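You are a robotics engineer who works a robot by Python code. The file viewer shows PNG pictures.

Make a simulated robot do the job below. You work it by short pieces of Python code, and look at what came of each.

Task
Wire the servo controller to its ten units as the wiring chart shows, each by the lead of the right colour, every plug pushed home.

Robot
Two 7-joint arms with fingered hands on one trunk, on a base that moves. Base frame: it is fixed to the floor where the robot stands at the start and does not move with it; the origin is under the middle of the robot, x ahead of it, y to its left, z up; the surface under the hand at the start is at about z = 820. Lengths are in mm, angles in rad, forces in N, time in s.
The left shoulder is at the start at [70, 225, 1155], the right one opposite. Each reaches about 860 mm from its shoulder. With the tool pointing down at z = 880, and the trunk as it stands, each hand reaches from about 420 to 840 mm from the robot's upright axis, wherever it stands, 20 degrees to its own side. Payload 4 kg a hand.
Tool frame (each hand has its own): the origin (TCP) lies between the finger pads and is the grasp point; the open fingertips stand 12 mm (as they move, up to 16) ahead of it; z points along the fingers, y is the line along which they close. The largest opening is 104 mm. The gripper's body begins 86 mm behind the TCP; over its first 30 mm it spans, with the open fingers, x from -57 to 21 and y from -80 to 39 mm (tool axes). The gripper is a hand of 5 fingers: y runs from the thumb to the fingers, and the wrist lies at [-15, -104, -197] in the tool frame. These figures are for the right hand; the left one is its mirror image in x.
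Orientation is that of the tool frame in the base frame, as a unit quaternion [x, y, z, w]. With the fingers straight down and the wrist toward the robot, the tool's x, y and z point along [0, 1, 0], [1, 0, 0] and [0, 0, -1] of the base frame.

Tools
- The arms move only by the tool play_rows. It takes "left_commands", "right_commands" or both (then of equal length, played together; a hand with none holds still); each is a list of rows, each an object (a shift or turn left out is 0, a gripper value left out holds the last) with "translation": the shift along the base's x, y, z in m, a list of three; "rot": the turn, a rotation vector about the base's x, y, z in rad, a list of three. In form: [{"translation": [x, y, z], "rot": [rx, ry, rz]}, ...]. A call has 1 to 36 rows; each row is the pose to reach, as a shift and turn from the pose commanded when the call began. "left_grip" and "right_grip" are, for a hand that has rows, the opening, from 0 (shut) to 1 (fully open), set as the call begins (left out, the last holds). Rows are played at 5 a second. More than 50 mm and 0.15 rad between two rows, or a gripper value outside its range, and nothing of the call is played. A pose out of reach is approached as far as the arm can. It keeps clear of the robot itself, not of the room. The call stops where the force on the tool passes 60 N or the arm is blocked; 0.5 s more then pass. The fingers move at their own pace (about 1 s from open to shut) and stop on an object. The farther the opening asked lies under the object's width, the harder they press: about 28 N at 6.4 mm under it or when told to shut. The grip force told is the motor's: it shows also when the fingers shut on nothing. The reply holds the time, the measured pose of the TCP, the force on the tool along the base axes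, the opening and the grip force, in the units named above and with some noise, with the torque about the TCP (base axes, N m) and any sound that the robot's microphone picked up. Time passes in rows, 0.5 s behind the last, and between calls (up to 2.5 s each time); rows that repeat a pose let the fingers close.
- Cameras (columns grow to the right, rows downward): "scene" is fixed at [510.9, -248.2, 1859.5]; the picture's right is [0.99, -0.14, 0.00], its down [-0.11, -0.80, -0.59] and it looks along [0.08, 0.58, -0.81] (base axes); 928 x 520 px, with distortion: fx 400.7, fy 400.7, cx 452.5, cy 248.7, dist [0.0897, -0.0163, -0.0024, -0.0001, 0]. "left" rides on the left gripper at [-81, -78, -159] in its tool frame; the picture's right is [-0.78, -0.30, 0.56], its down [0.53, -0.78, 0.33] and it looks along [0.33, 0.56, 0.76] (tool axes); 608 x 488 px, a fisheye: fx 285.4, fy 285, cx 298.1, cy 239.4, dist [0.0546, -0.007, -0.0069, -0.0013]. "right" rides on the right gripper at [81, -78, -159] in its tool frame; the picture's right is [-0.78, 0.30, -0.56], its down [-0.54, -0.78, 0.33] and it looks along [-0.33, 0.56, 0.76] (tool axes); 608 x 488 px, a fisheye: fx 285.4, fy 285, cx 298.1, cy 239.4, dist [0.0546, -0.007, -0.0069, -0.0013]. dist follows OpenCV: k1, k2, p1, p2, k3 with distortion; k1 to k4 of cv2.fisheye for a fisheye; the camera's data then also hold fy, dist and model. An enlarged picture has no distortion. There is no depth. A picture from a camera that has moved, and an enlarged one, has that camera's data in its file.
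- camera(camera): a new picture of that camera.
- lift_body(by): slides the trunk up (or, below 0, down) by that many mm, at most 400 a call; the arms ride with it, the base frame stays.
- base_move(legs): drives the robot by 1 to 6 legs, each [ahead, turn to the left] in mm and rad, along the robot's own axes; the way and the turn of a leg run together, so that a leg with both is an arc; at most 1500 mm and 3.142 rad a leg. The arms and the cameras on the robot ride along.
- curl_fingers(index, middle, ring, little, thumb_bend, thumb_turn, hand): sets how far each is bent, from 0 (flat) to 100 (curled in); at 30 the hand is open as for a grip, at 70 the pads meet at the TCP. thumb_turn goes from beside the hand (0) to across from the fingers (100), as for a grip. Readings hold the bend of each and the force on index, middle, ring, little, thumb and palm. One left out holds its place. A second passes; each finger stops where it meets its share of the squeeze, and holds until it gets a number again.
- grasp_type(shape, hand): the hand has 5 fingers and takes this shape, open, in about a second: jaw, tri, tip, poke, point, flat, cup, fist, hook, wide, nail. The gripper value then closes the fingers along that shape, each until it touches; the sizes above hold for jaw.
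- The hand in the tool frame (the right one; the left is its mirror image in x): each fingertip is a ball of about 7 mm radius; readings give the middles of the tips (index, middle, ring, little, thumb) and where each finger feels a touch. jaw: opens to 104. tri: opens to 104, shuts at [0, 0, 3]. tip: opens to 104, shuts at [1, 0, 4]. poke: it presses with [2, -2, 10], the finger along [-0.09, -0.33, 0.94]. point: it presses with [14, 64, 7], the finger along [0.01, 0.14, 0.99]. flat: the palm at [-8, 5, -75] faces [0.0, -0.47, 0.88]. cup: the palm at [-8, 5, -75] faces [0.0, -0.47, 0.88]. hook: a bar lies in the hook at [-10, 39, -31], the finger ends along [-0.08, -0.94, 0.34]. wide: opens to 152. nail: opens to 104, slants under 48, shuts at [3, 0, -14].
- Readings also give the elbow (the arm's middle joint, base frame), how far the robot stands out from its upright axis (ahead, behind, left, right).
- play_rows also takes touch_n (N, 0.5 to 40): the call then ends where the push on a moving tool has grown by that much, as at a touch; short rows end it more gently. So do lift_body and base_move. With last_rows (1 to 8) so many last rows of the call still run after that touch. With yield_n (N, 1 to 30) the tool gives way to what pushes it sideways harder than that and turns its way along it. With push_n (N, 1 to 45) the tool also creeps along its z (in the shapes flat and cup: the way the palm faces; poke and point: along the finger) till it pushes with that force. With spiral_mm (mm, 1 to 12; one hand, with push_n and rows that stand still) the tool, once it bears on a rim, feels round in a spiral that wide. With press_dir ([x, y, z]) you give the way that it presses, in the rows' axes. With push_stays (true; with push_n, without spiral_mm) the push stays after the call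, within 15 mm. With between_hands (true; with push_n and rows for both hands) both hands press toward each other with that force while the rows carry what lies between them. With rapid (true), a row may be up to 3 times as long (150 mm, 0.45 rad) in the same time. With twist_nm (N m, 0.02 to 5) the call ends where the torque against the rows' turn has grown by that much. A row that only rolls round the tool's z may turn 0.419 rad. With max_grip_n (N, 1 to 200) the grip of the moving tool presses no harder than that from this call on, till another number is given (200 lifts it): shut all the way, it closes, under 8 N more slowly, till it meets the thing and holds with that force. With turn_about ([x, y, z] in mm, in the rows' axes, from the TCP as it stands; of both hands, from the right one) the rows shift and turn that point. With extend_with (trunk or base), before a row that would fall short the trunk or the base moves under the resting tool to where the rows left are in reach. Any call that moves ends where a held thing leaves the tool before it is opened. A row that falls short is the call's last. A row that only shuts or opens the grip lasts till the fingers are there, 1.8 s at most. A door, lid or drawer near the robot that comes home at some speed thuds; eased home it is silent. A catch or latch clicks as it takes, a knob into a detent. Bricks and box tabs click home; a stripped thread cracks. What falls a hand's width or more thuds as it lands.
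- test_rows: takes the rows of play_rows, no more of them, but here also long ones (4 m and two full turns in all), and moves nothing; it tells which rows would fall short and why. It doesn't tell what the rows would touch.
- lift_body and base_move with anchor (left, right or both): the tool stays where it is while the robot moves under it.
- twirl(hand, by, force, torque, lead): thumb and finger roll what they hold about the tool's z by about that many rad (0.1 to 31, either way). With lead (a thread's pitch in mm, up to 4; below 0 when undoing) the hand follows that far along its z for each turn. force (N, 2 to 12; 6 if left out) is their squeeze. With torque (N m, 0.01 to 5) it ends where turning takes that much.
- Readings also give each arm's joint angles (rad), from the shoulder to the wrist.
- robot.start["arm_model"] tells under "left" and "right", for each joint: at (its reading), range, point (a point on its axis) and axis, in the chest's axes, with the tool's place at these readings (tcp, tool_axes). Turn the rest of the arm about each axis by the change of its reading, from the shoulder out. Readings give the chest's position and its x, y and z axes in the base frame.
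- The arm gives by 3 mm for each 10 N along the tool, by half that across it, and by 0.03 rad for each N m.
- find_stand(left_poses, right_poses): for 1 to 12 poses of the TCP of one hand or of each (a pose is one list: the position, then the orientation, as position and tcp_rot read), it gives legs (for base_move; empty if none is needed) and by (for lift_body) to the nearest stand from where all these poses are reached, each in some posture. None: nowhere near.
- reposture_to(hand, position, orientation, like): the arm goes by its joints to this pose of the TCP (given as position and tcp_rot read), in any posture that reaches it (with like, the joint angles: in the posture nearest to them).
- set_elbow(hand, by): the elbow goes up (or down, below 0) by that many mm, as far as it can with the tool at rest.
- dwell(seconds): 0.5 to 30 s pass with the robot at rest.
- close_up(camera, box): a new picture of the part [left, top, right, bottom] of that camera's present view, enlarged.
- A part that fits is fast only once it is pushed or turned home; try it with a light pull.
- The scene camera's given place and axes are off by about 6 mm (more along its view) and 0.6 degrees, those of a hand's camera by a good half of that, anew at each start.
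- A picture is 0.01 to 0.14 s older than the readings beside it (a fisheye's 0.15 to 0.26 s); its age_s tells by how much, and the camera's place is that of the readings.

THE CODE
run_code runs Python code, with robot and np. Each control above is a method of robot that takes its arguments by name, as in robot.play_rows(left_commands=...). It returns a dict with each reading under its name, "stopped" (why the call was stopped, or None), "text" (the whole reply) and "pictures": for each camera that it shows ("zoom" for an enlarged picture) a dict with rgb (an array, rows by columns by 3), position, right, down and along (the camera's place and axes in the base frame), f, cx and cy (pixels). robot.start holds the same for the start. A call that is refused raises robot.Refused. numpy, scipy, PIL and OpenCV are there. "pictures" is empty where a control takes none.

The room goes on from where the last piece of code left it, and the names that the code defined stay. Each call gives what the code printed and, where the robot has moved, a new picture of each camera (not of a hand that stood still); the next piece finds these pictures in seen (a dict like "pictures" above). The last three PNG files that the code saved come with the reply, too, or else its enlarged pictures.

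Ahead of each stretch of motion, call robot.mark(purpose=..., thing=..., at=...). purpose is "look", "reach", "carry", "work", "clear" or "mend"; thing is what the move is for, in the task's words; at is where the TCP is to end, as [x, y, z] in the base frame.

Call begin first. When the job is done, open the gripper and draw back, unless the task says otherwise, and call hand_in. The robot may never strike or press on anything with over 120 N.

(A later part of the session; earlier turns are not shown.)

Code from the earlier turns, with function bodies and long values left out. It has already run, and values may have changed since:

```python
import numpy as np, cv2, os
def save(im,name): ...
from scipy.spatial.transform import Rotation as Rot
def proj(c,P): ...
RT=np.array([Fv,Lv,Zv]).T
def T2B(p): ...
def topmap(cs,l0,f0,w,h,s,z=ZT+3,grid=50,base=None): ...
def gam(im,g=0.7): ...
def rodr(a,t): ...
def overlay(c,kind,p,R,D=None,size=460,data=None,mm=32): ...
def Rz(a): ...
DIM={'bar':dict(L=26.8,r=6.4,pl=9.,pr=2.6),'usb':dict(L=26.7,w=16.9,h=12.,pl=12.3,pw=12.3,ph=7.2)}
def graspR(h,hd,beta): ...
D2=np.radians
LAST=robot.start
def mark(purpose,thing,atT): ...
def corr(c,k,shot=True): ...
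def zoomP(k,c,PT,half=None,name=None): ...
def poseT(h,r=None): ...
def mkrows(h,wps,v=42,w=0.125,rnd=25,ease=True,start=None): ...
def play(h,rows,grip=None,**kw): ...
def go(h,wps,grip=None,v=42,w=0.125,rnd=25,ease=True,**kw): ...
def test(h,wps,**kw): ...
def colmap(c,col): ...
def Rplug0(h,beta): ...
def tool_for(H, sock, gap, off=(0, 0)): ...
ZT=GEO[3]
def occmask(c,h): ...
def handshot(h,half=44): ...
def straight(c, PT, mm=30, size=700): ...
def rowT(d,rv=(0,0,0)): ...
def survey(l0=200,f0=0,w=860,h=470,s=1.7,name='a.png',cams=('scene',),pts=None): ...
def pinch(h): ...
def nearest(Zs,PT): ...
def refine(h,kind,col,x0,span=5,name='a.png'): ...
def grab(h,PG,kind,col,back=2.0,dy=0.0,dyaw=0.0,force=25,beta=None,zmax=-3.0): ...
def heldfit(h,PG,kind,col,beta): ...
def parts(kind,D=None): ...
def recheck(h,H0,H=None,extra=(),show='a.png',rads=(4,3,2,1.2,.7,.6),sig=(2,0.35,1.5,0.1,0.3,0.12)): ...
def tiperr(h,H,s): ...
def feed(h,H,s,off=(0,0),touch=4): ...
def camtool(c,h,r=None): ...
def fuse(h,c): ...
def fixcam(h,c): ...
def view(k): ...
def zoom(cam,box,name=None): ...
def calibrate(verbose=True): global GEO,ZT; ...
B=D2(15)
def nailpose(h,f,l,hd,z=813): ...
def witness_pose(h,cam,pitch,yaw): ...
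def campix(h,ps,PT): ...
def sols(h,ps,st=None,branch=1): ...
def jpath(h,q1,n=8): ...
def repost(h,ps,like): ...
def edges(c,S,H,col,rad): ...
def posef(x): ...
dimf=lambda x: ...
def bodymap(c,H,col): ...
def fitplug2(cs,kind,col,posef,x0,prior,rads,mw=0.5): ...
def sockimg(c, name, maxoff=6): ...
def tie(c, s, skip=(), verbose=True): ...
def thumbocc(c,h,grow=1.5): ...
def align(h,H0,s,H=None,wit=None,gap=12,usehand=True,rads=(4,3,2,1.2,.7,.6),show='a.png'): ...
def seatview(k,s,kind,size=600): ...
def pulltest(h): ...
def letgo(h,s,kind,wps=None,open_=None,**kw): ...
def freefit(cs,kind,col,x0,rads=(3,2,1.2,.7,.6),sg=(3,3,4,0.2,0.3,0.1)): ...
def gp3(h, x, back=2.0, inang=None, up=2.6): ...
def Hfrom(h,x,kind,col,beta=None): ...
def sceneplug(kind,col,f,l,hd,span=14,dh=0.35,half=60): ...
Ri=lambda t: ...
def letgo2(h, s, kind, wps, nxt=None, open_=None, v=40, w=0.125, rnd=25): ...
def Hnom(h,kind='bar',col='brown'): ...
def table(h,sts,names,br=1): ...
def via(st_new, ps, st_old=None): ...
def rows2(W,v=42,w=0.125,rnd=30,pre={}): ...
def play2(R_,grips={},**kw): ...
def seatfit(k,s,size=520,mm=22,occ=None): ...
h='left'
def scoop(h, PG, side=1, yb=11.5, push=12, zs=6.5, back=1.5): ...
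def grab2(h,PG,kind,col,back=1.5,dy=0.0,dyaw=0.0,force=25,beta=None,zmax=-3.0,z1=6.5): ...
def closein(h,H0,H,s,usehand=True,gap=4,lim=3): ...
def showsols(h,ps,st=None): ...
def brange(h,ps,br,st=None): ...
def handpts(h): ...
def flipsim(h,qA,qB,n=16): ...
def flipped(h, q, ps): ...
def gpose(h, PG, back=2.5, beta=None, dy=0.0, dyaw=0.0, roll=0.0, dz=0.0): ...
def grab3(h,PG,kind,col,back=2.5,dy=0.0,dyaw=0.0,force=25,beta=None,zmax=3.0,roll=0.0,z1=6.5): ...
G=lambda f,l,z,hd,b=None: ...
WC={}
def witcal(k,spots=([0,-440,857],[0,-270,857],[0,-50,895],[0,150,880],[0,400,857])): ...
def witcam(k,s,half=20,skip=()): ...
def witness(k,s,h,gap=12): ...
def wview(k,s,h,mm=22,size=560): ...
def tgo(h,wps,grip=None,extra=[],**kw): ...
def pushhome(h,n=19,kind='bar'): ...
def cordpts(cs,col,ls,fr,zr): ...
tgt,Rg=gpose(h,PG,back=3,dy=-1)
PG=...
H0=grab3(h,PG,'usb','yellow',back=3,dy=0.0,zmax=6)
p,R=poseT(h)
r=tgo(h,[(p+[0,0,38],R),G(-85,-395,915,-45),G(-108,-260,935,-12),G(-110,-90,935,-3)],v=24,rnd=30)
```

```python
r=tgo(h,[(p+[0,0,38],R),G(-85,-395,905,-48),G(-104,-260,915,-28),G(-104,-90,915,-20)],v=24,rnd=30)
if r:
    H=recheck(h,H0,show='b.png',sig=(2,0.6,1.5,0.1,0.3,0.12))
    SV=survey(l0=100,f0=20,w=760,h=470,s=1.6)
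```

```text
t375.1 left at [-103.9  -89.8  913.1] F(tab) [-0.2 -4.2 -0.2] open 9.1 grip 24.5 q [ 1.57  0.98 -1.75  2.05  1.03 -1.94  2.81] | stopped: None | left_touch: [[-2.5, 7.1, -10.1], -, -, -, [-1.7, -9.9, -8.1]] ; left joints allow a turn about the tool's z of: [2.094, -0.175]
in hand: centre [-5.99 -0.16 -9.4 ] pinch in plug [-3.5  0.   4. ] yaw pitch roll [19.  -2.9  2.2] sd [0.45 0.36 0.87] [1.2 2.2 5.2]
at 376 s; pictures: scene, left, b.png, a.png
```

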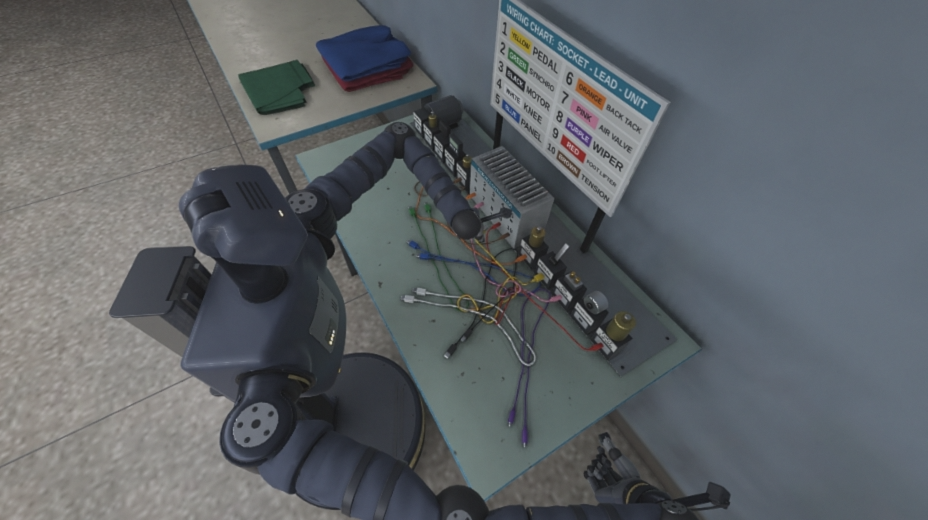

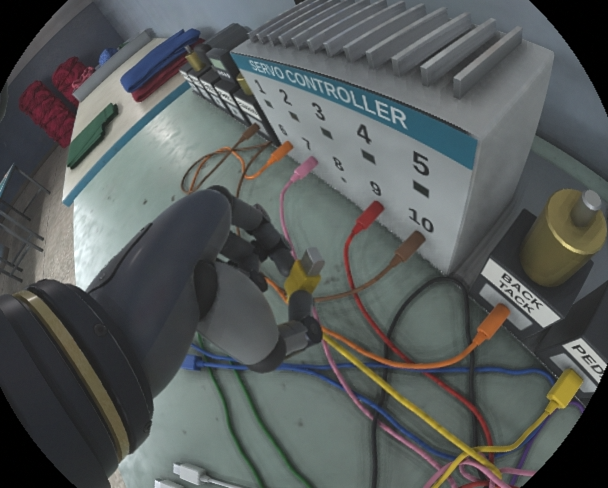

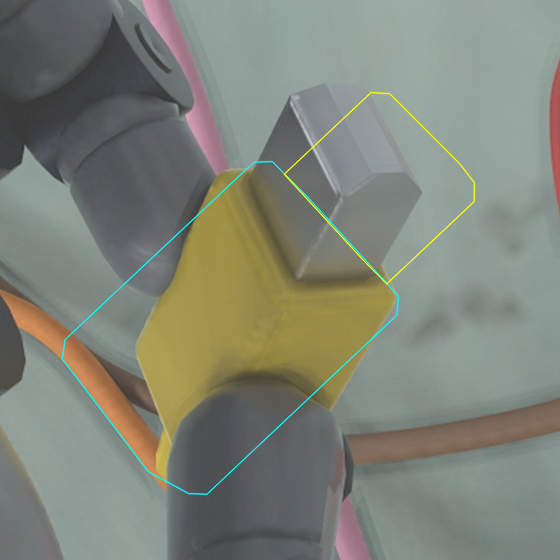

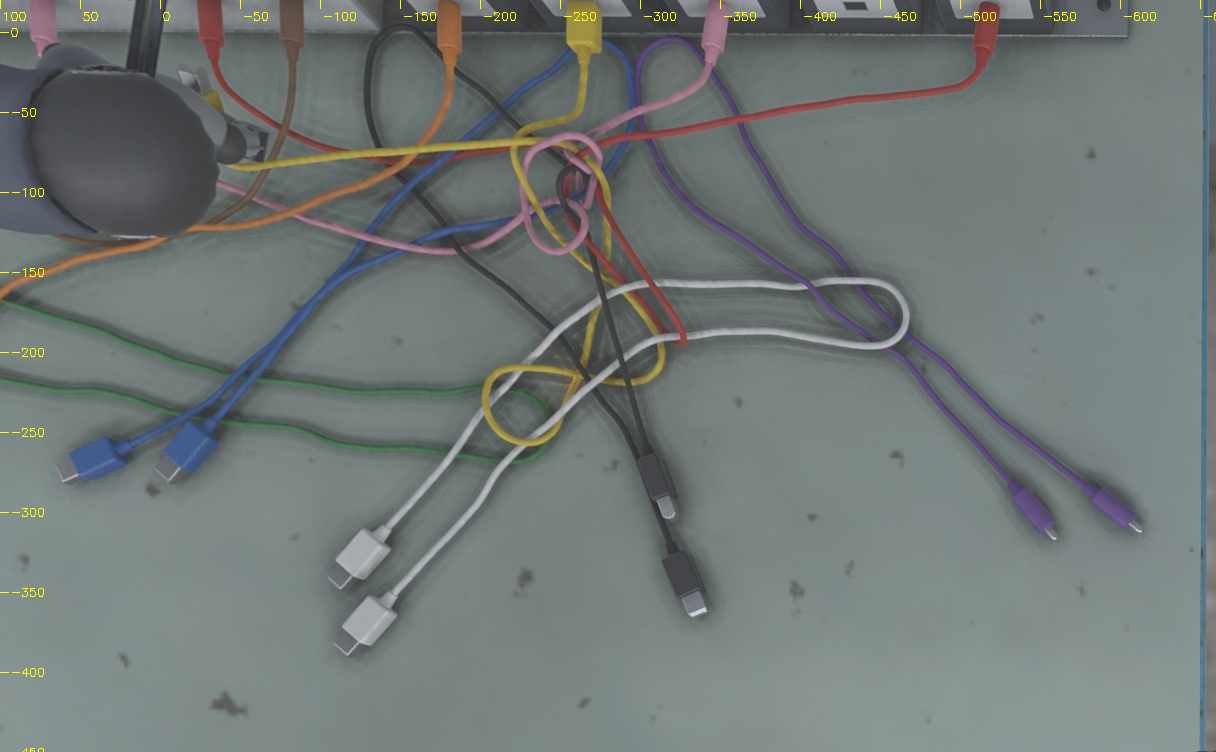

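```python
c0=view('scene'); Zs=[corr(zoomP('scene',c0,[f,l,ZT],45),'scene') for f,l in ((-60,-250),(-110,-260),(-160,-280),(-210,-270),(-240,-220),(-190,-330),(-60,-320),(-120,-200),(-120,-330),(-260,-300),(-40,-200),(-180,-210))]
save(gam(topmap(Zs,-170,-10,210,290,4.6,z=ZT+12,base=corr(c0,'scene'))),'a.png')
cr=view('right'); z=corr(zoomP('right',cr,[-120,-270,ZT+20],36),'right'); a_=gam(straight(z,[-125,-270,ZT+20],95,800)['rgb'])
cl=view('left'); z=corr(zoomP('left',cl,[-95,-250,ZT+30],70),'left'); b_=gam(straight(z,[-100,-255,ZT+25],70,800)['rgb'])
save(np.hstack([a_,b_]),'b.png')
print(LAST['left_wrist_force'],LAST['left_fingertips'])
```

```text
[1.4, -4.0, -0.2] [[-2.6, 11.9, -13.6], [7.9, -2.0, -58.9], [26.3, -5.2, -65.2], [37.8, -5.4, -70.1], [-4.7, -14.9, -14.3]]
at 376 s; pictures: a.png, b.png
```

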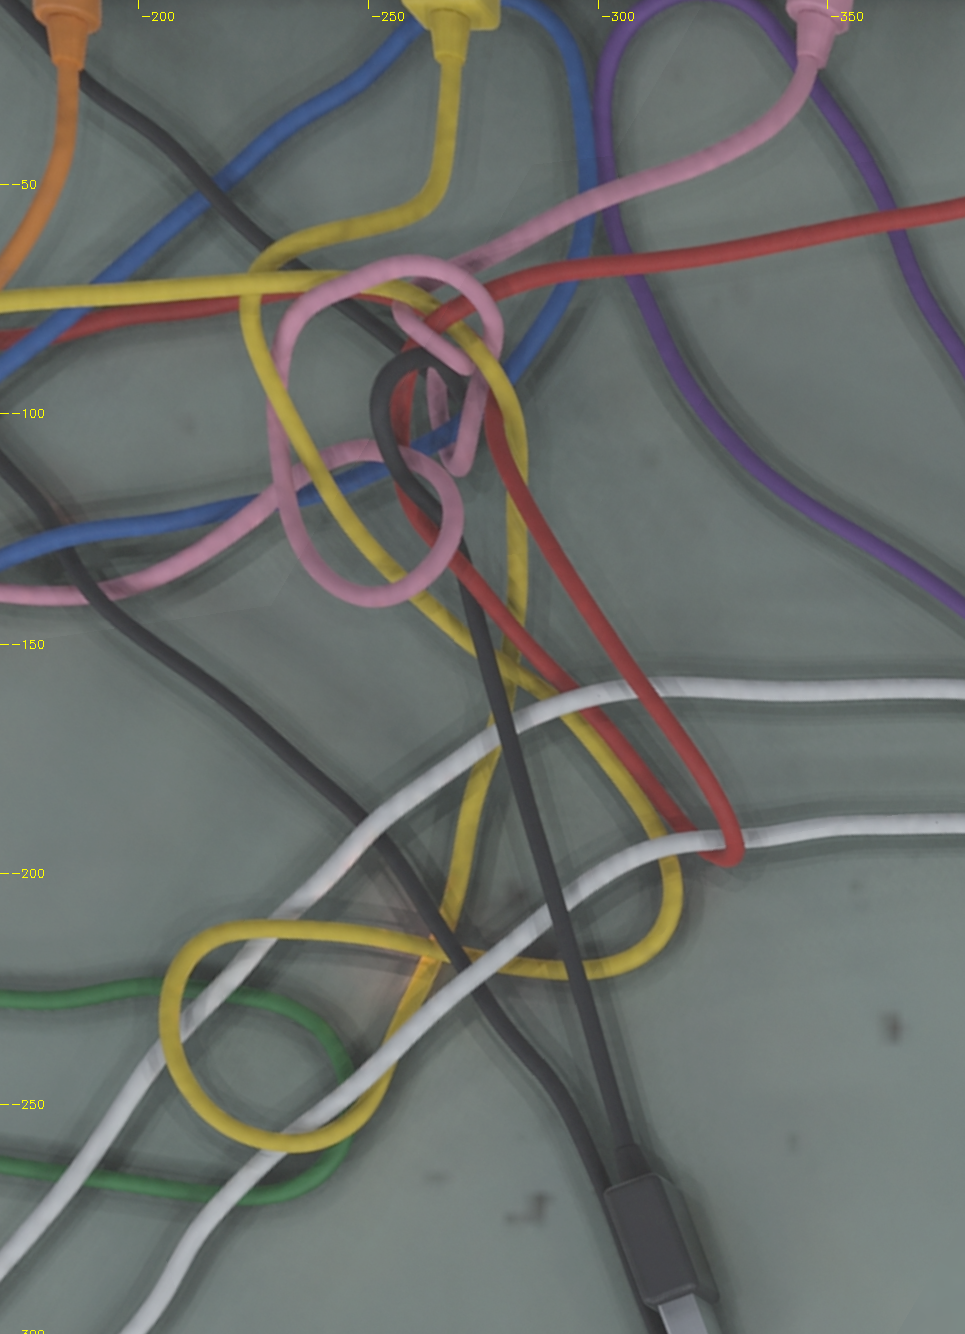

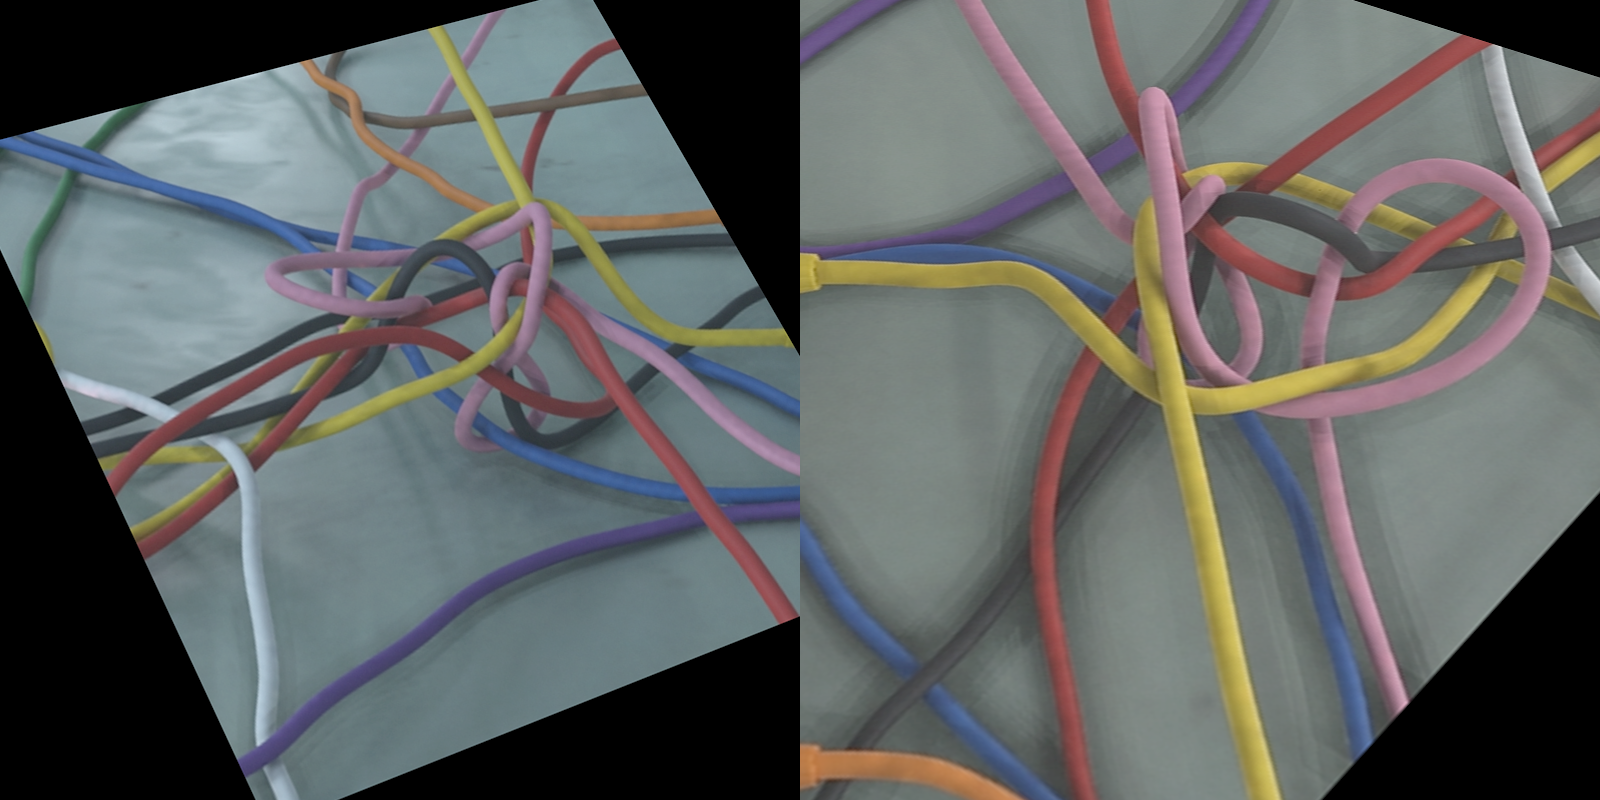

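```python
p,R=poseT(h); PT=p+R@[-4,0,-10]
z=corr(zoomP('right',view('right'),PT,22),'right'); cW=straight(z,PT,45,640); cH=handshot(h); cH['occ']=occmask(cH,h); cW['occ']=thumbocc(cW,h)
best_=None; M=cv2.GaussianBlur(colmap(cH,'yellow').astype(np.float32),(0,0),2); M2=colmap(cW,'yellow').astype(np.float32)
def silscore(c,M,cen,Rw,kind='usb'):
    uv=proj(c,T2B(cen+(parts(kind)[0]+[DIM[kind]['L']/2,0,0])@Rw.T))/4; m=np.zeros((M.shape[0]//4,M.shape[1]//4),np.uint8); cv2.fillConvexPoly(m,cv2.convexHull(uv.round().astype(np.int32)),1)
    v=M[:m.shape[0]*4:4,:m.shape[1]*4:4]; ok=~c['occ'][:m.shape[0]*4:4,:m.shape[1]*4:4]; return (v*m*ok).sum()/((np.maximum(v,m)*ok).sum()+1)
from scipy.optimize import minimize
def sc(x): 
    Rw=R@Rplug0(h,B)@Rz(x[3])@rodr([0,1,0],x[4])@rodr([1,0,0],x[5]); cen=p+R@x[:3]; return -silscore(cH,M,cen,Rw)-0.5*silscore(cW,M2,cen,Rw)
res_=[minimize(sc,np.r_[-5,0,-9,a,b,c_],method='Nelder-Mead',options=dict(initial_simplex=np.r_[-5,0,-9,a,b,c_]+np.vstack([np.zeros(6),np.diag([2,2,2,.15,.15,.15])]),maxfev=250)) for a in (0.2,0.6) for b in (-0.4,-0.9) for c_ in (-0.3,0.3)]
x=min(res_,key=lambda s:s.fun).x; print(x[:3].round(1),np.degrees(x[3:]).round())
Rw=R@Rplug0(h,B)@Rz(x[3])@rodr([0,1,0],x[4])@rodr([1,0,0],x[5]); cen=p+R@x[:3]; print(Rw.round(2))
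save(np.hstack([overlay(c,'usb',T2B(cen+Rw[:,0]*13.35),RT@Rw,size=600,mm=34) for c in (cH,cW)]),'a.png')
```

```text
[-5.3 -2.6 -7.5] [ 13. -44.  25.]
[[ 0.71 -0.19 -0.68]
 [-0.08  0.94 -0.34]
 [ 0.7   0.3   0.65]]
at 376 s; pictures: a.png
```

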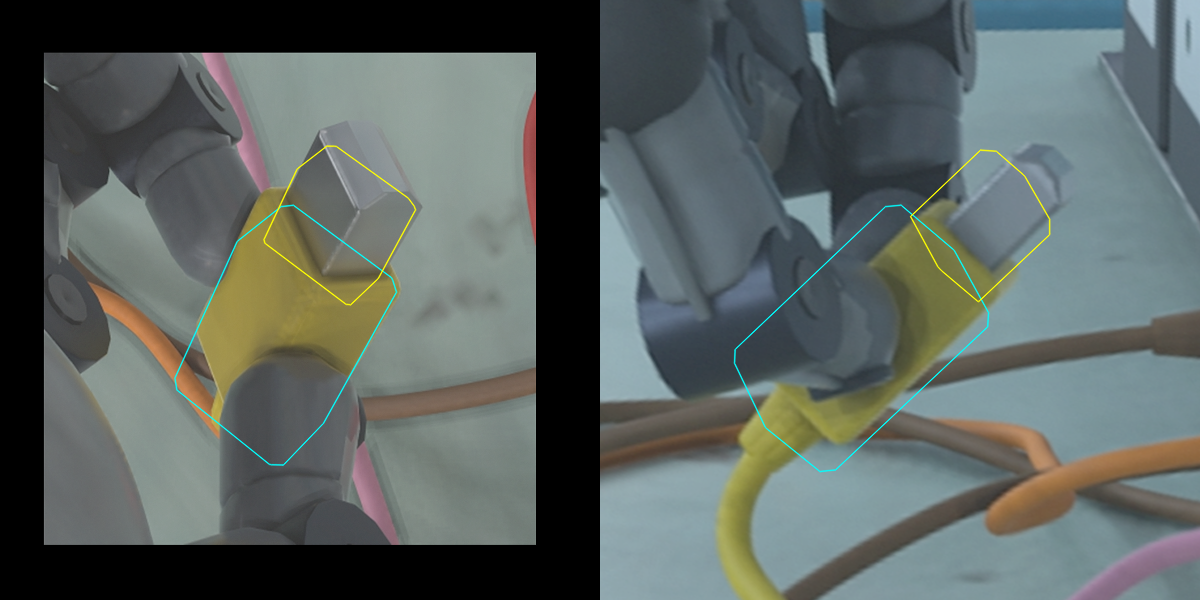

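```python
p,R=poseT(h); pin0=p+R@pinch(h); Kn=np.array([-88,-268,852.]); u=(pin0-Kn)/np.linalg.norm(pin0-Kn); print(pin0,u)
def PP_(pt,R): return (np.array(pt,float)-R@pinch(h),R)
Rp=rodr([1,0,0],D2(-66))@graspR(h,D2(-3),D2(8))
Rm=Rot.from_rotvec(Rot.from_matrix(Rp@R.T).as_rotvec()*0.5).as_matrix()@R
t=test(h,[PP_(pin0-u*4,Rm),PP_(pin0-u*4,Rp),PP_(pin0+u*260,Rp)])
if 'every row is in reach' in t['text']:
    r=go(h,[PP_(pin0-u*5,Rm),PP_(pin0-u*3,Rp)],w=0.11)
    r=go(h,[PP_(pin0+u*60,Rp)],v=5,ease=False,touch_n=5)
    cH=handshot(h); z=corr(zoomP('right',view('right'),[-110,-240,ZT+50],45),'right')
    save(np.hstack([cv2.resize(cH['rgb'],(600,600)),gam(straight(z,[-120,-240,ZT+50],120,600)['rgb'])]),'a.png')
```

```text
[-104.148  -89.828  928.442] [-0.083  0.916  0.393]
18 rows: every row is in reach
left fingertips at the last pose, as now bent (base frame): [[578.0, 684.0, 1019.0], [548.0, 709.0, 1049.0], [530.0, 704.0, 1052.0], [518.0, 703.0, 1053.0], [582.0, 675.0, 1044.0]]
t379.0 left at [-105.1 -106.2  920.5] F(tab) [-0.1 -0.3 -0.5] open 8.7 grip 25.0 q [ 1.35  1.5  -1.55  2.    1.66 -0.9   2.55] | stopped: None | left_touch: [[0.2, 8.4, -8.5], -, -, -, [0.7, -8.9, -8.9]] ; left joints allow a turn about the tool's z of: [1.047, -1.571]
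t382.0 left at [-112.5  -48.4  946.8] F(tab) [ 0.6 -2.6 -0.6] open 8.2 grip 24.7 q [ 1.36  1.66 -1.5   2.    1.82 -0.97  2.35] | stopped: None | left_touch: [[0.1, 7.7, -8.5], -, -, -, [1.6, -9.1, -8.7]] ; left joints allow a turn about the tool's z of: [1.745, -1.571]
at 384 s; pictures: scene, left, a.png
```

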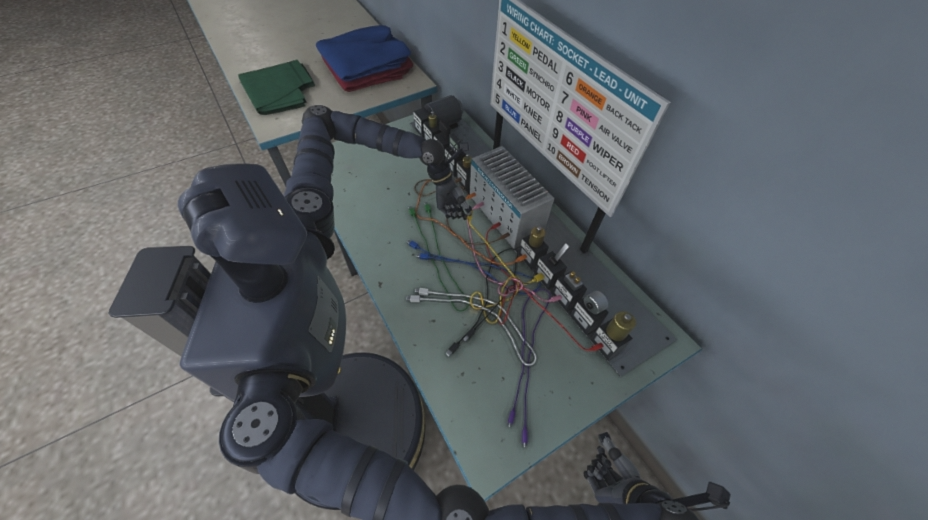

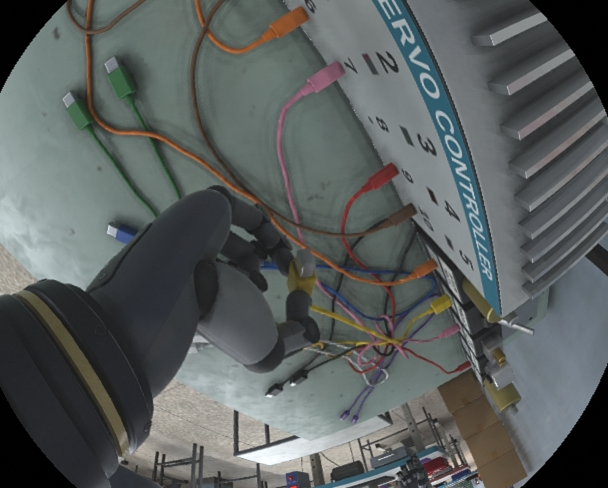

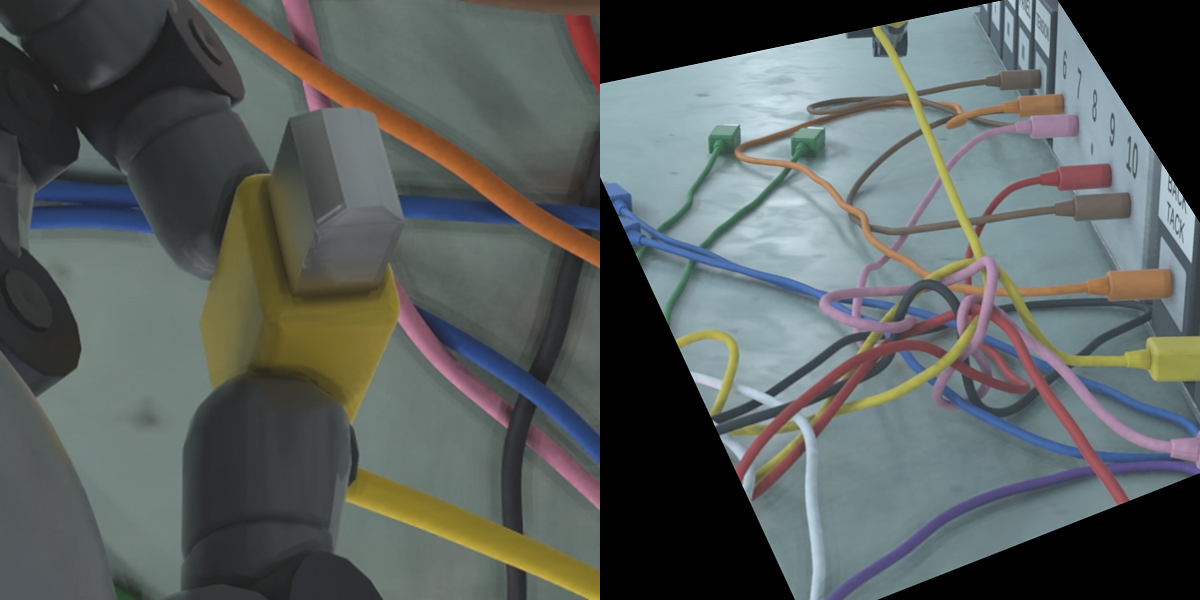

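```python
r=go(h,[PP_(pin0+u*250,Rp)],v=5.4,ease=False,touch_n=5)
SV=survey(l0=200,f0=20,w=860,h=470,s=1.6)
```

```text
t395.2 left at [-125.5  123.5 1019.9] F(tab) [ 1.9 -5.5 -2.5] open 8.0 grip 24.5 q [ 1.52  1.95 -1.44  1.75  2.06 -1.37  1.89] | stopped: None | left_touch: [[0.7, 7.3, -8.3], -, -, -, [0.6, -8.8, -9.7]] ; left joints allow a turn about the tool's z of: [3.316, -1.396]
at 399 s; pictures: scene, left, a.png
```

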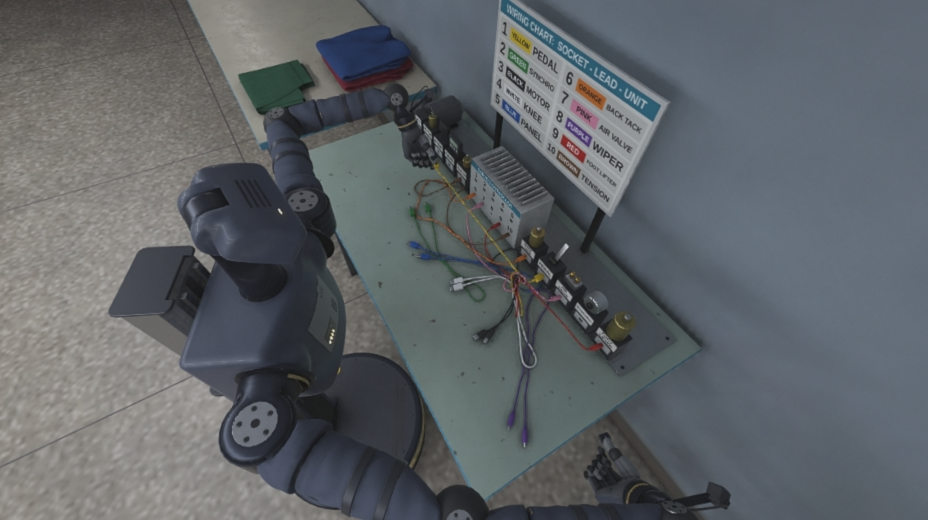

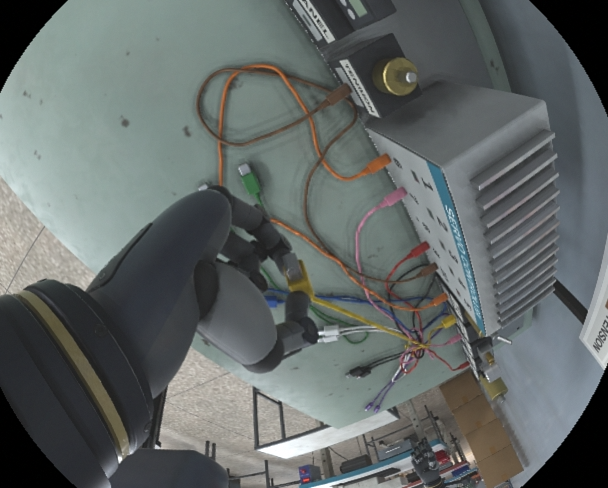

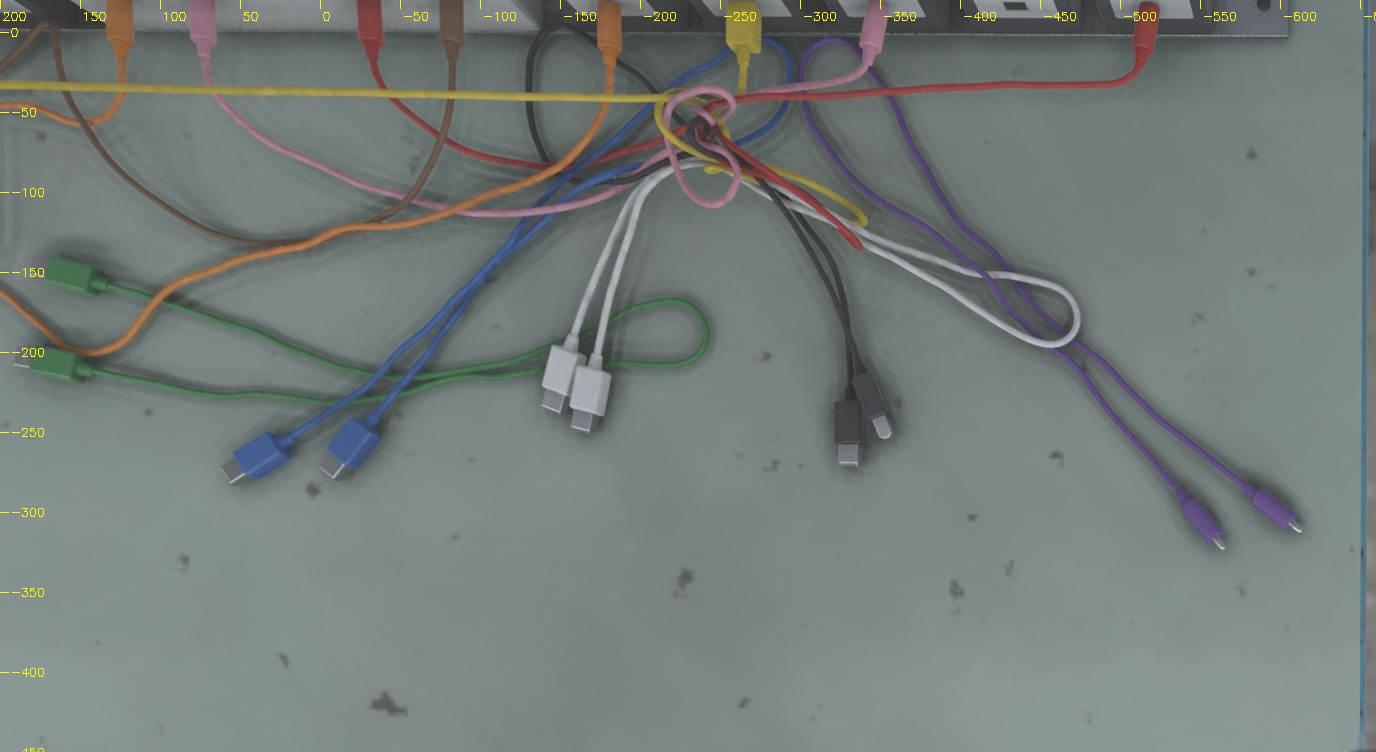

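```python
def PG_(f,l,z,hd,b): return PP_([f,l,z],graspR(h,D2(hd),D2(b)))
for spot in ((-165,-15),(-150,-15),(-112,140),(-100,55)):
    for hd,b in ((-20,10),(-5,10),(15,10)):
        f,l=spot; d=np.array([np.cos(D2(hd)),np.sin(D2(hd))])
        rows=mkrows(h,[PG_(f-20*d[0],l-20*d[1]+30,900,hd,b),PG_(f-20*d[0],l-20*d[1],838,hd,b),PG_(f,l,827,hd,15)])
        print(spot,hd,robot.test_rows(left_commands=rows)['text'][:150].replace('\n',' | '))
cl=view('left'); Zl=[corr(zoomP('left',cl,[f,l,ZT],70),'left') for f,l in ((-100,150),(-100,60),(-100,-20),(-60,100))]
save(gam(topmap(Zl,260,0,380,240,3.2,z=ZT+3,base=corr(cl,'left'))),'a.png')
```

```text
(-165, -15) -20 every row is in reach | left fingertips at the last pose, as now bent (base frame): [[601.0, 529.0, 825.0], [579.0, 514.0, 867.0], [560.0, 510.0, 869.0]
(-165, -15) -5 left hand would fall short: row 12, 13 (row 12: joint 6, 7 at its end (1 is at the shoulder); short by 39.0 mm and 0.017 rad; another posture of the a
(-165, -15) 15 left hand would fall short: row 9, 10, 11, 12, 13, 14 (row 9: joint 7 at its end (1 is at the shoulder); short by 7.0 mm and 0.052 rad; another postur
(-150, -15) -20 every row is in reach | left fingertips at the last pose, as now bent (base frame): [[616.0, 535.0, 825.0], [593.0, 520.0, 867.0], [574.0, 516.0, 869.0]
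(-150, -15) -5 every row is in reach | left fingertips at the last pose, as now bent (base frame): [[613.0, 534.0, 825.0], [594.0, 514.0, 867.0], [577.0, 505.0, 869.0]
(-150, -15) 15 left hand would fall short: row 10, 11, 12, 13, 14 (row 10: joint 6, 7 at its end (1 is at the shoulder); short by 18.0 mm and 0.105 rad; another post
(-112, 140) -20 every row is in reach | left fingertips at the last pose, as now bent (base frame): [[592.0, 693.0, 825.0], [569.0, 678.0, 867.0], [550.0, 674.0, 869.0]
(-112, 140) -5 every row is in reach | left fingertips at the last pose, as now bent (base frame): [[589.0, 692.0, 825.0], [571.0, 672.0, 867.0], [554.0, 663.0, 869.0]
(-112, 140) 15 every row is in reach | left fingertips at the last pose, as now bent (base frame): [[586.0, 690.0, 825.0], [575.0, 665.0, 867.0], [562.0, 651.0, 869.0]
(-100, 55) -20 every row is in reach | left fingertips at the last pose, as now bent (base frame): [[636.0, 618.0, 825.0], [612.0, 603.0, 867.0], [594.0, 600.0, 869.0]
(-100, 55) -5 every row is in reach | left fingertips at the last pose, as now bent (base frame): [[633.0, 618.0, 825.0], [614.0, 598.0, 867.0], [597.0, 589.0, 869.0]
(-100, 55) 15 every row is in reach | left fingertips at the last pose, as now bent (base frame): [[629.0, 616.0, 825.0], [618.0, 591.0, 867.0], [605.0, 577.0, 869.0]
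at 408 s; pictures: scene, a.png
```

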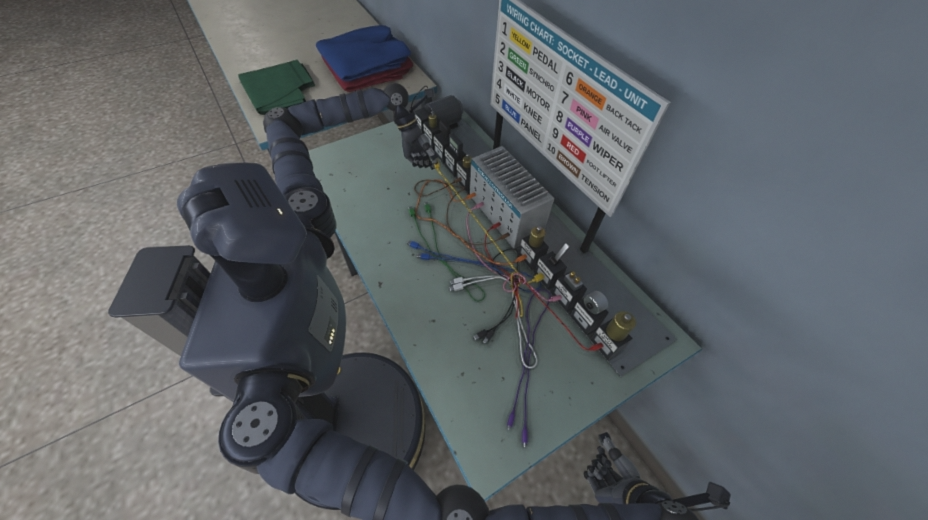

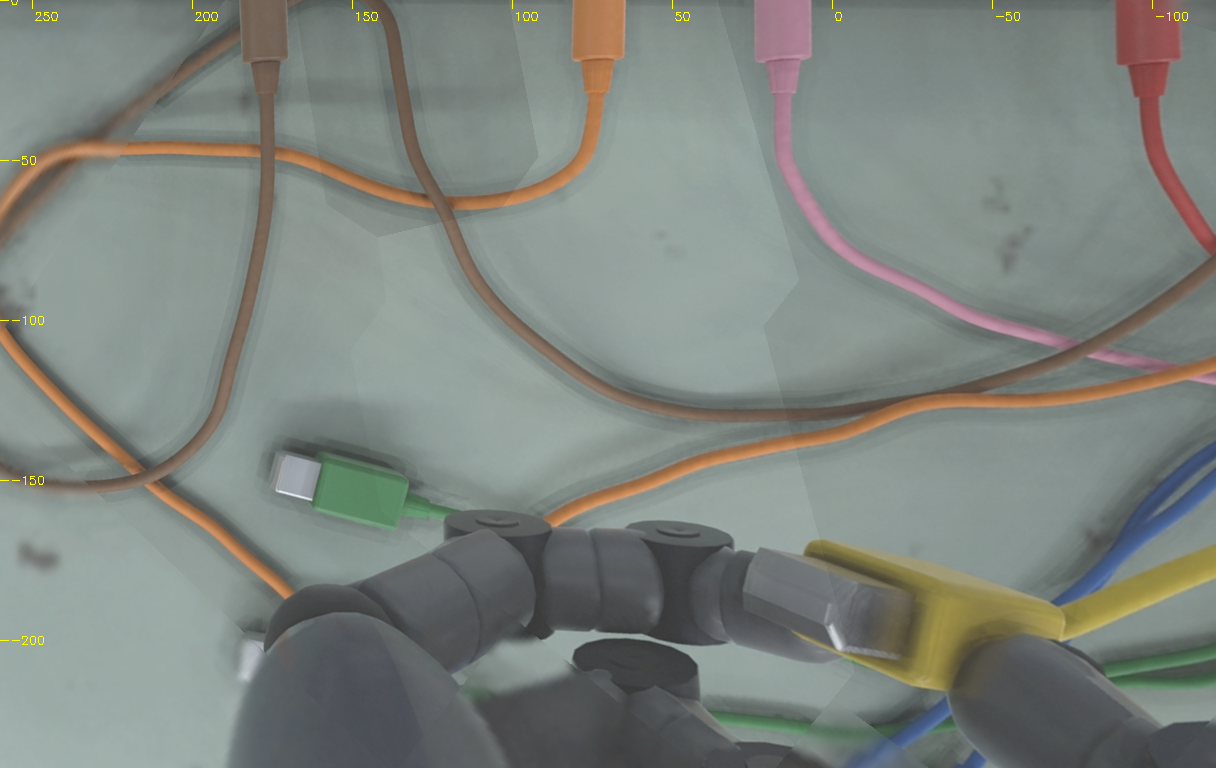

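```python
p,R=poseT(h); pin1=p+R@pinch(h)
Rh=graspR(h,0,D2(7)); Rm=Rot.from_rotvec(Rot.from_matrix(Rh@R.T).as_rotvec()*0.75).as_matrix()@R
mark('mend','yellow plug, levelled in the pinch on the table',PG_(-90,55,828,0,15)[0])
r=tgo(h,[PP_(pin1+[0,-12,-18],R),PP_([-120,75,925],Rm),PP_([-110,55,ZT+42],Rh)],v=22,rnd=20)
def sidefit(h,col,x0,kind='usb',rads=(5,3,2,1.2,.7,.6),sg=(3,1,3,0.15,0.3,0.15)):
    p,R=poseT(h); k='left' if h=='right' else 'right'; PT=p+R@pinch(h)
    z=corr(zoomP(k,view(k),PT,20),k,False); z['position']=WC[k]['position']; z['right'],z['down'],z['along']=WC[k]['R']; cW=straight(z,PT,45,400); cW['occ']=thumbocc(cW,h); cW['sig']=0.3
    cH=handshot(h); cH['occ']=occmask(cH,h); cs=[cH,cW]; R0=Rplug0(h,B)
    def posef(x,i):
        Rl=R0@Rz(x[3])@rodr([0,1,0],x[4])@rodr([1,0,0],x[5]); Rw=RT@R@Rl; return T2B(p+R@x[:3]+(x[6:9] if i else 0))+Rw[:,0]*DIM[kind]['L']/2,Rw
    ref=np.r_[x0,0,0,0]; s=np.r_[sg,1,1,1]
    x,sd=fitplug2(cs,kind,col,posef,ref,lambda x:(x-ref)/s,rads); Rl=R0@Rz(x[3])@rodr([0,1,0],x[4])@rodr([1,0,0],x[5])
    tp=np.array(LAST[h+'_fingertips']); print('centre',x[:3].round(1),'ypr',np.degrees(x[3:6]).round(1),'tips mid in plug',(Rl.T@((tp[0]+tp[4])/2-x[:3])).round(1))
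    save(np.hstack([overlay(c,kind,*posef(x,i),size=600,mm=36) for i,c in enumerate(cs)]),'a.png')
    return dict(x=x[:6],c=x[:3],R=Rl,kind=kind,col=col,beta=B)
Hs=sidefit(h,'yellow',[-5,0,-14,0.1,D2(-78),0])
```

```text
t411.6 left at [-113.1   58.7  846.6] F(tab) [-0.2  0.7  1.1] open 8.0 grip 25.3 q [ 1.14  1.27 -1.46  1.95  0.98 -1.9   2.76] | stopped: None | left_touch: [[-1.6, 6.4, -9.6], -, -, -, [-2.2, -9.2, -9.2]] ; left joints allow a turn about the tool's z of: [2.094, -0.349]
centre [-9.4 -0.  -8.7] ypr [ 11.1 -81.2  -6.4] tips mid in plug [ 2.3 -0.9  7. ]
at 412 s; pictures: scene, left, a.png
```

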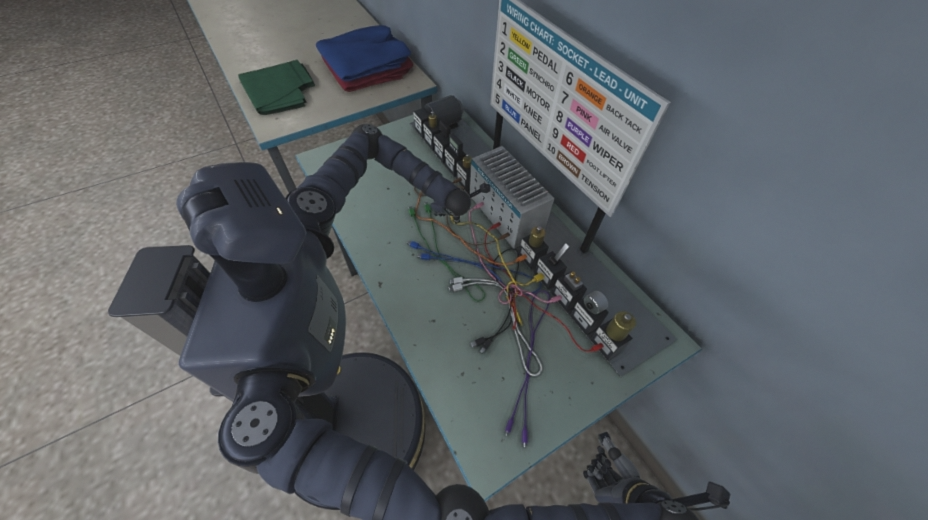

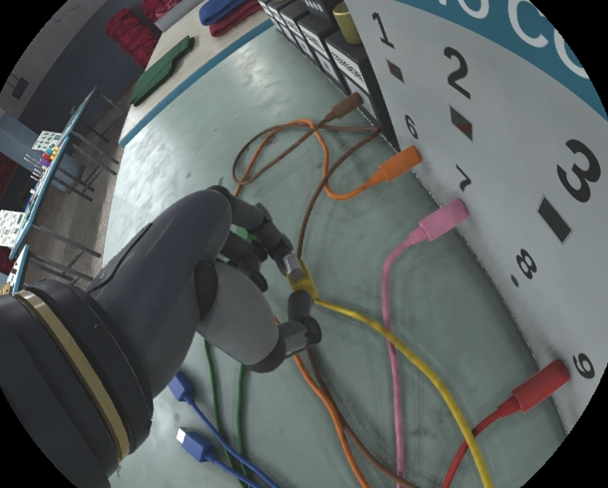

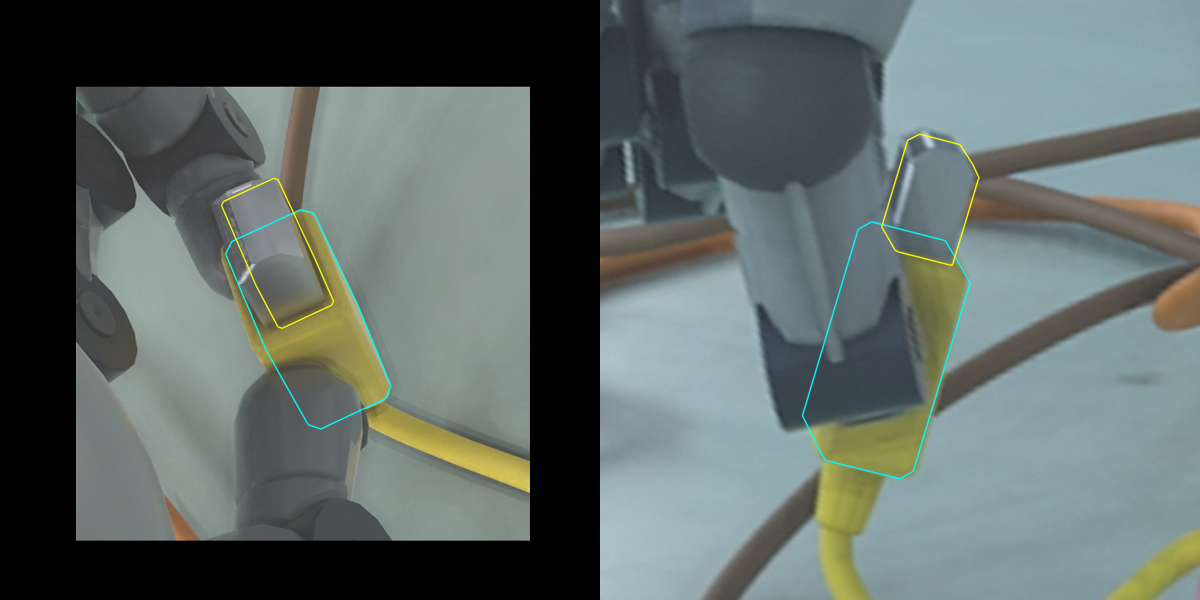

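```python
r=go(h,[PP_([-112,55,ZT+27],Rh),PP_([-110,55,ZT+14],Rh)],v=4,ease=False,touch_n=2.5)
p,R=poseT(h); pin=p+R@pinch(h); print('pinch height',pin[2]-ZT)
wps=[PP_(pin+[11,0,-2],graspR(h,0,D2(9))),PP_(pin+[20,0,-7],graspR(h,0,D2(13))),PP_(pin+[23,0,-9],graspR(h,0,D2(15)))]
rows=mkrows(h,wps,v=2.6,w=0.03,rnd=2,ease=False)
r=play(h,rows+[rows[-1]]*2,push_n=5,press_dir=[0,0,-1])
p,R=poseT(h); print('pinch height',(p+R@pinch(h))[2]-ZT)
Hs=sidefit(h,'yellow',[-7,-1,-8,0,D2(-8),0])
```

```text
t412.9 left at [-114.9   57.   840.3] F(tab) [-0.1  0.   0.9] open 8.1 grip 24.7 q [ 1.13  1.26 -1.46  1.94  0.98 -1.9   2.77] | stopped: stopped in row 4 (left hand): the force on the tool changed by as much as was asked; the commanded pose now lies on the row's line, as far along as the tool got | left_touch: [[-1.6, 6.6, -9.1], -, -, -, [-1.8, -10.3, -8.8]] ; left joints allow a turn about the tool's z of: [2.094, -0.349] ; stopped in row 4 (left hand): the force on the tool changed by as much as was asked; the commanded pose now lies on the row's line, as far along as the tool got
pinch height 36.08476073251643
t415.7 left at [-89.1  56.5 831. ] F(tab) [ 0.3 -0.8  4.3] open 8.7 grip 25.0 q [ 1.1   1.25 -1.47  1.92  0.86 -1.82  2.83] | stopped: None | left_mean force: [0.57, -0.77, 3.49] ; left_touch: [[-2.7, 7.3, -11.4], -, -, -, [-2.1, -8.7, -9.3]] ; right_mean force: [0.0, -0.24, 0.31] ; left joints allow a turn about the tool's z of: [2.269, -0.349]
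pinch height 26.952335293697274
centre [-7.1 -0.5 -5.9] ypr [ 11.2 -23.    1.7] tips mid in plug [-1.4  0.6  8.8]
at 416 s; pictures: scene, left, a.png
```

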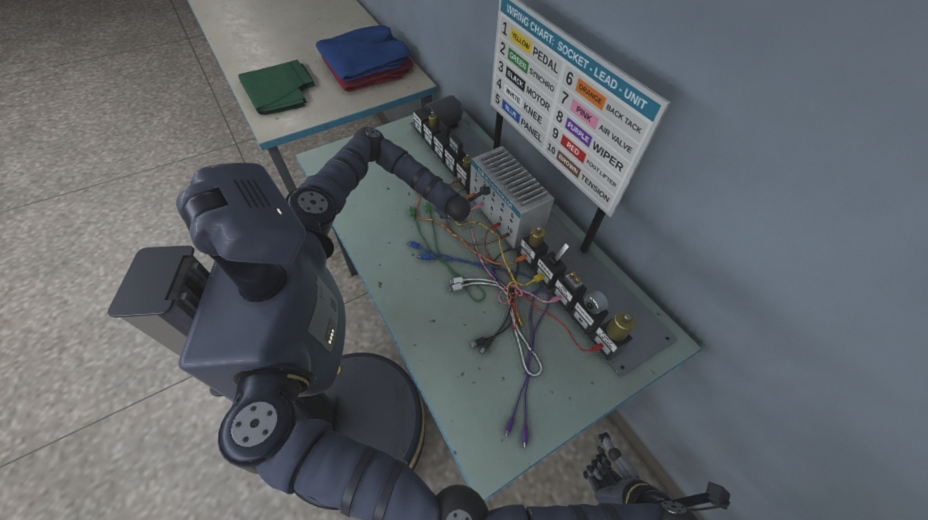

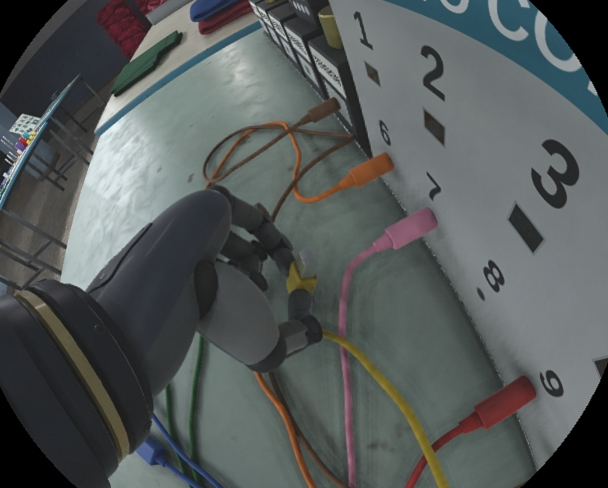

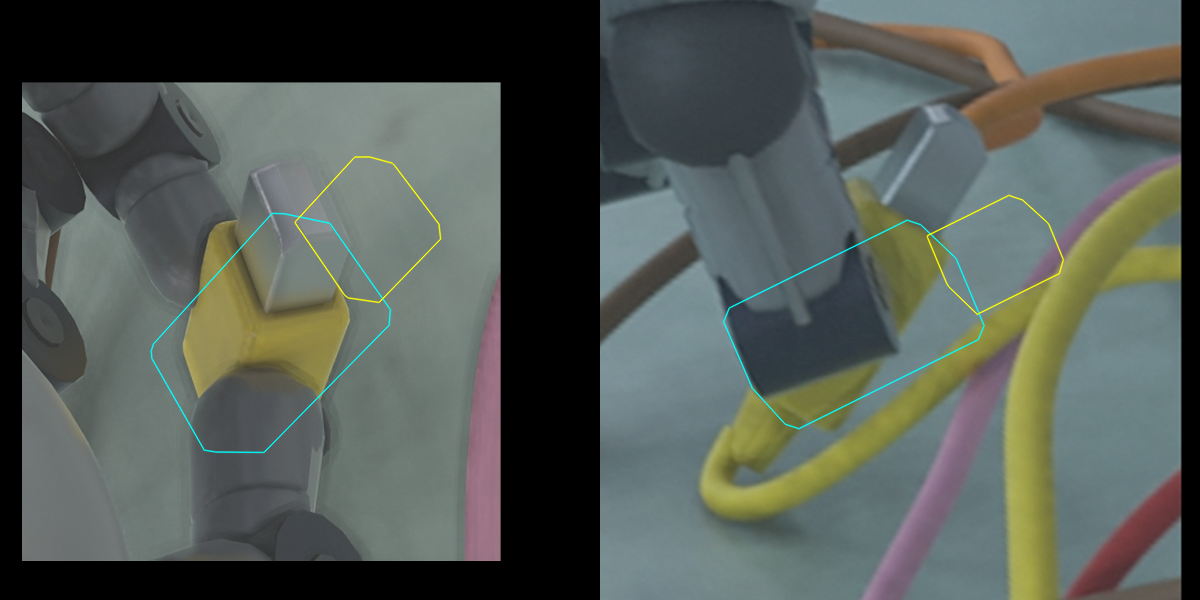

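```python
p,R=poseT(h); pin=p+R@pinch(h)
wps=[PP_(pin+[6,2,-6],R),PP_(pin+[10,4,-13],R)]
rows=mkrows(h,wps,v=2.0,w=0.03,rnd=2,ease=False)
r=play(h,rows+[rows[-1]]*3,push_n=7,press_dir=[0,0,-1])
p,R=poseT(h); print('pinch height',(p+R@pinch(h))[2]-ZT)
Hs=sidefit(h,'yellow',[-7,-1,-8,0,D2(-5),0])
```

```text
t418.9 left at [-80.3  58.2 823. ] F(tab) [ 0.1 -1.9  5.7] open 8.8 grip 24.8 q [ 1.09  1.23 -1.47  1.87  0.85 -1.79  2.81] | stopped: None | left_mean force: [0.79, -1.96, 6.05] ; left_touch: [[-2.0, 8.1, -10.3], -, -, -, [-0.6, -8.5, -10.4]] ; right_mean force: [-0.15, -0.04, 0.22] ; left joints allow a turn about the tool's z of: [2.269, -0.349]
pinch height 18.952299215336666
centre [-7.5 -0.6 -7.4] ypr [  3.3 -27.1   1.2] tips mid in plug [-2.4  0.4  7.6]
at 421 s; pictures: scene, left, a.png
```

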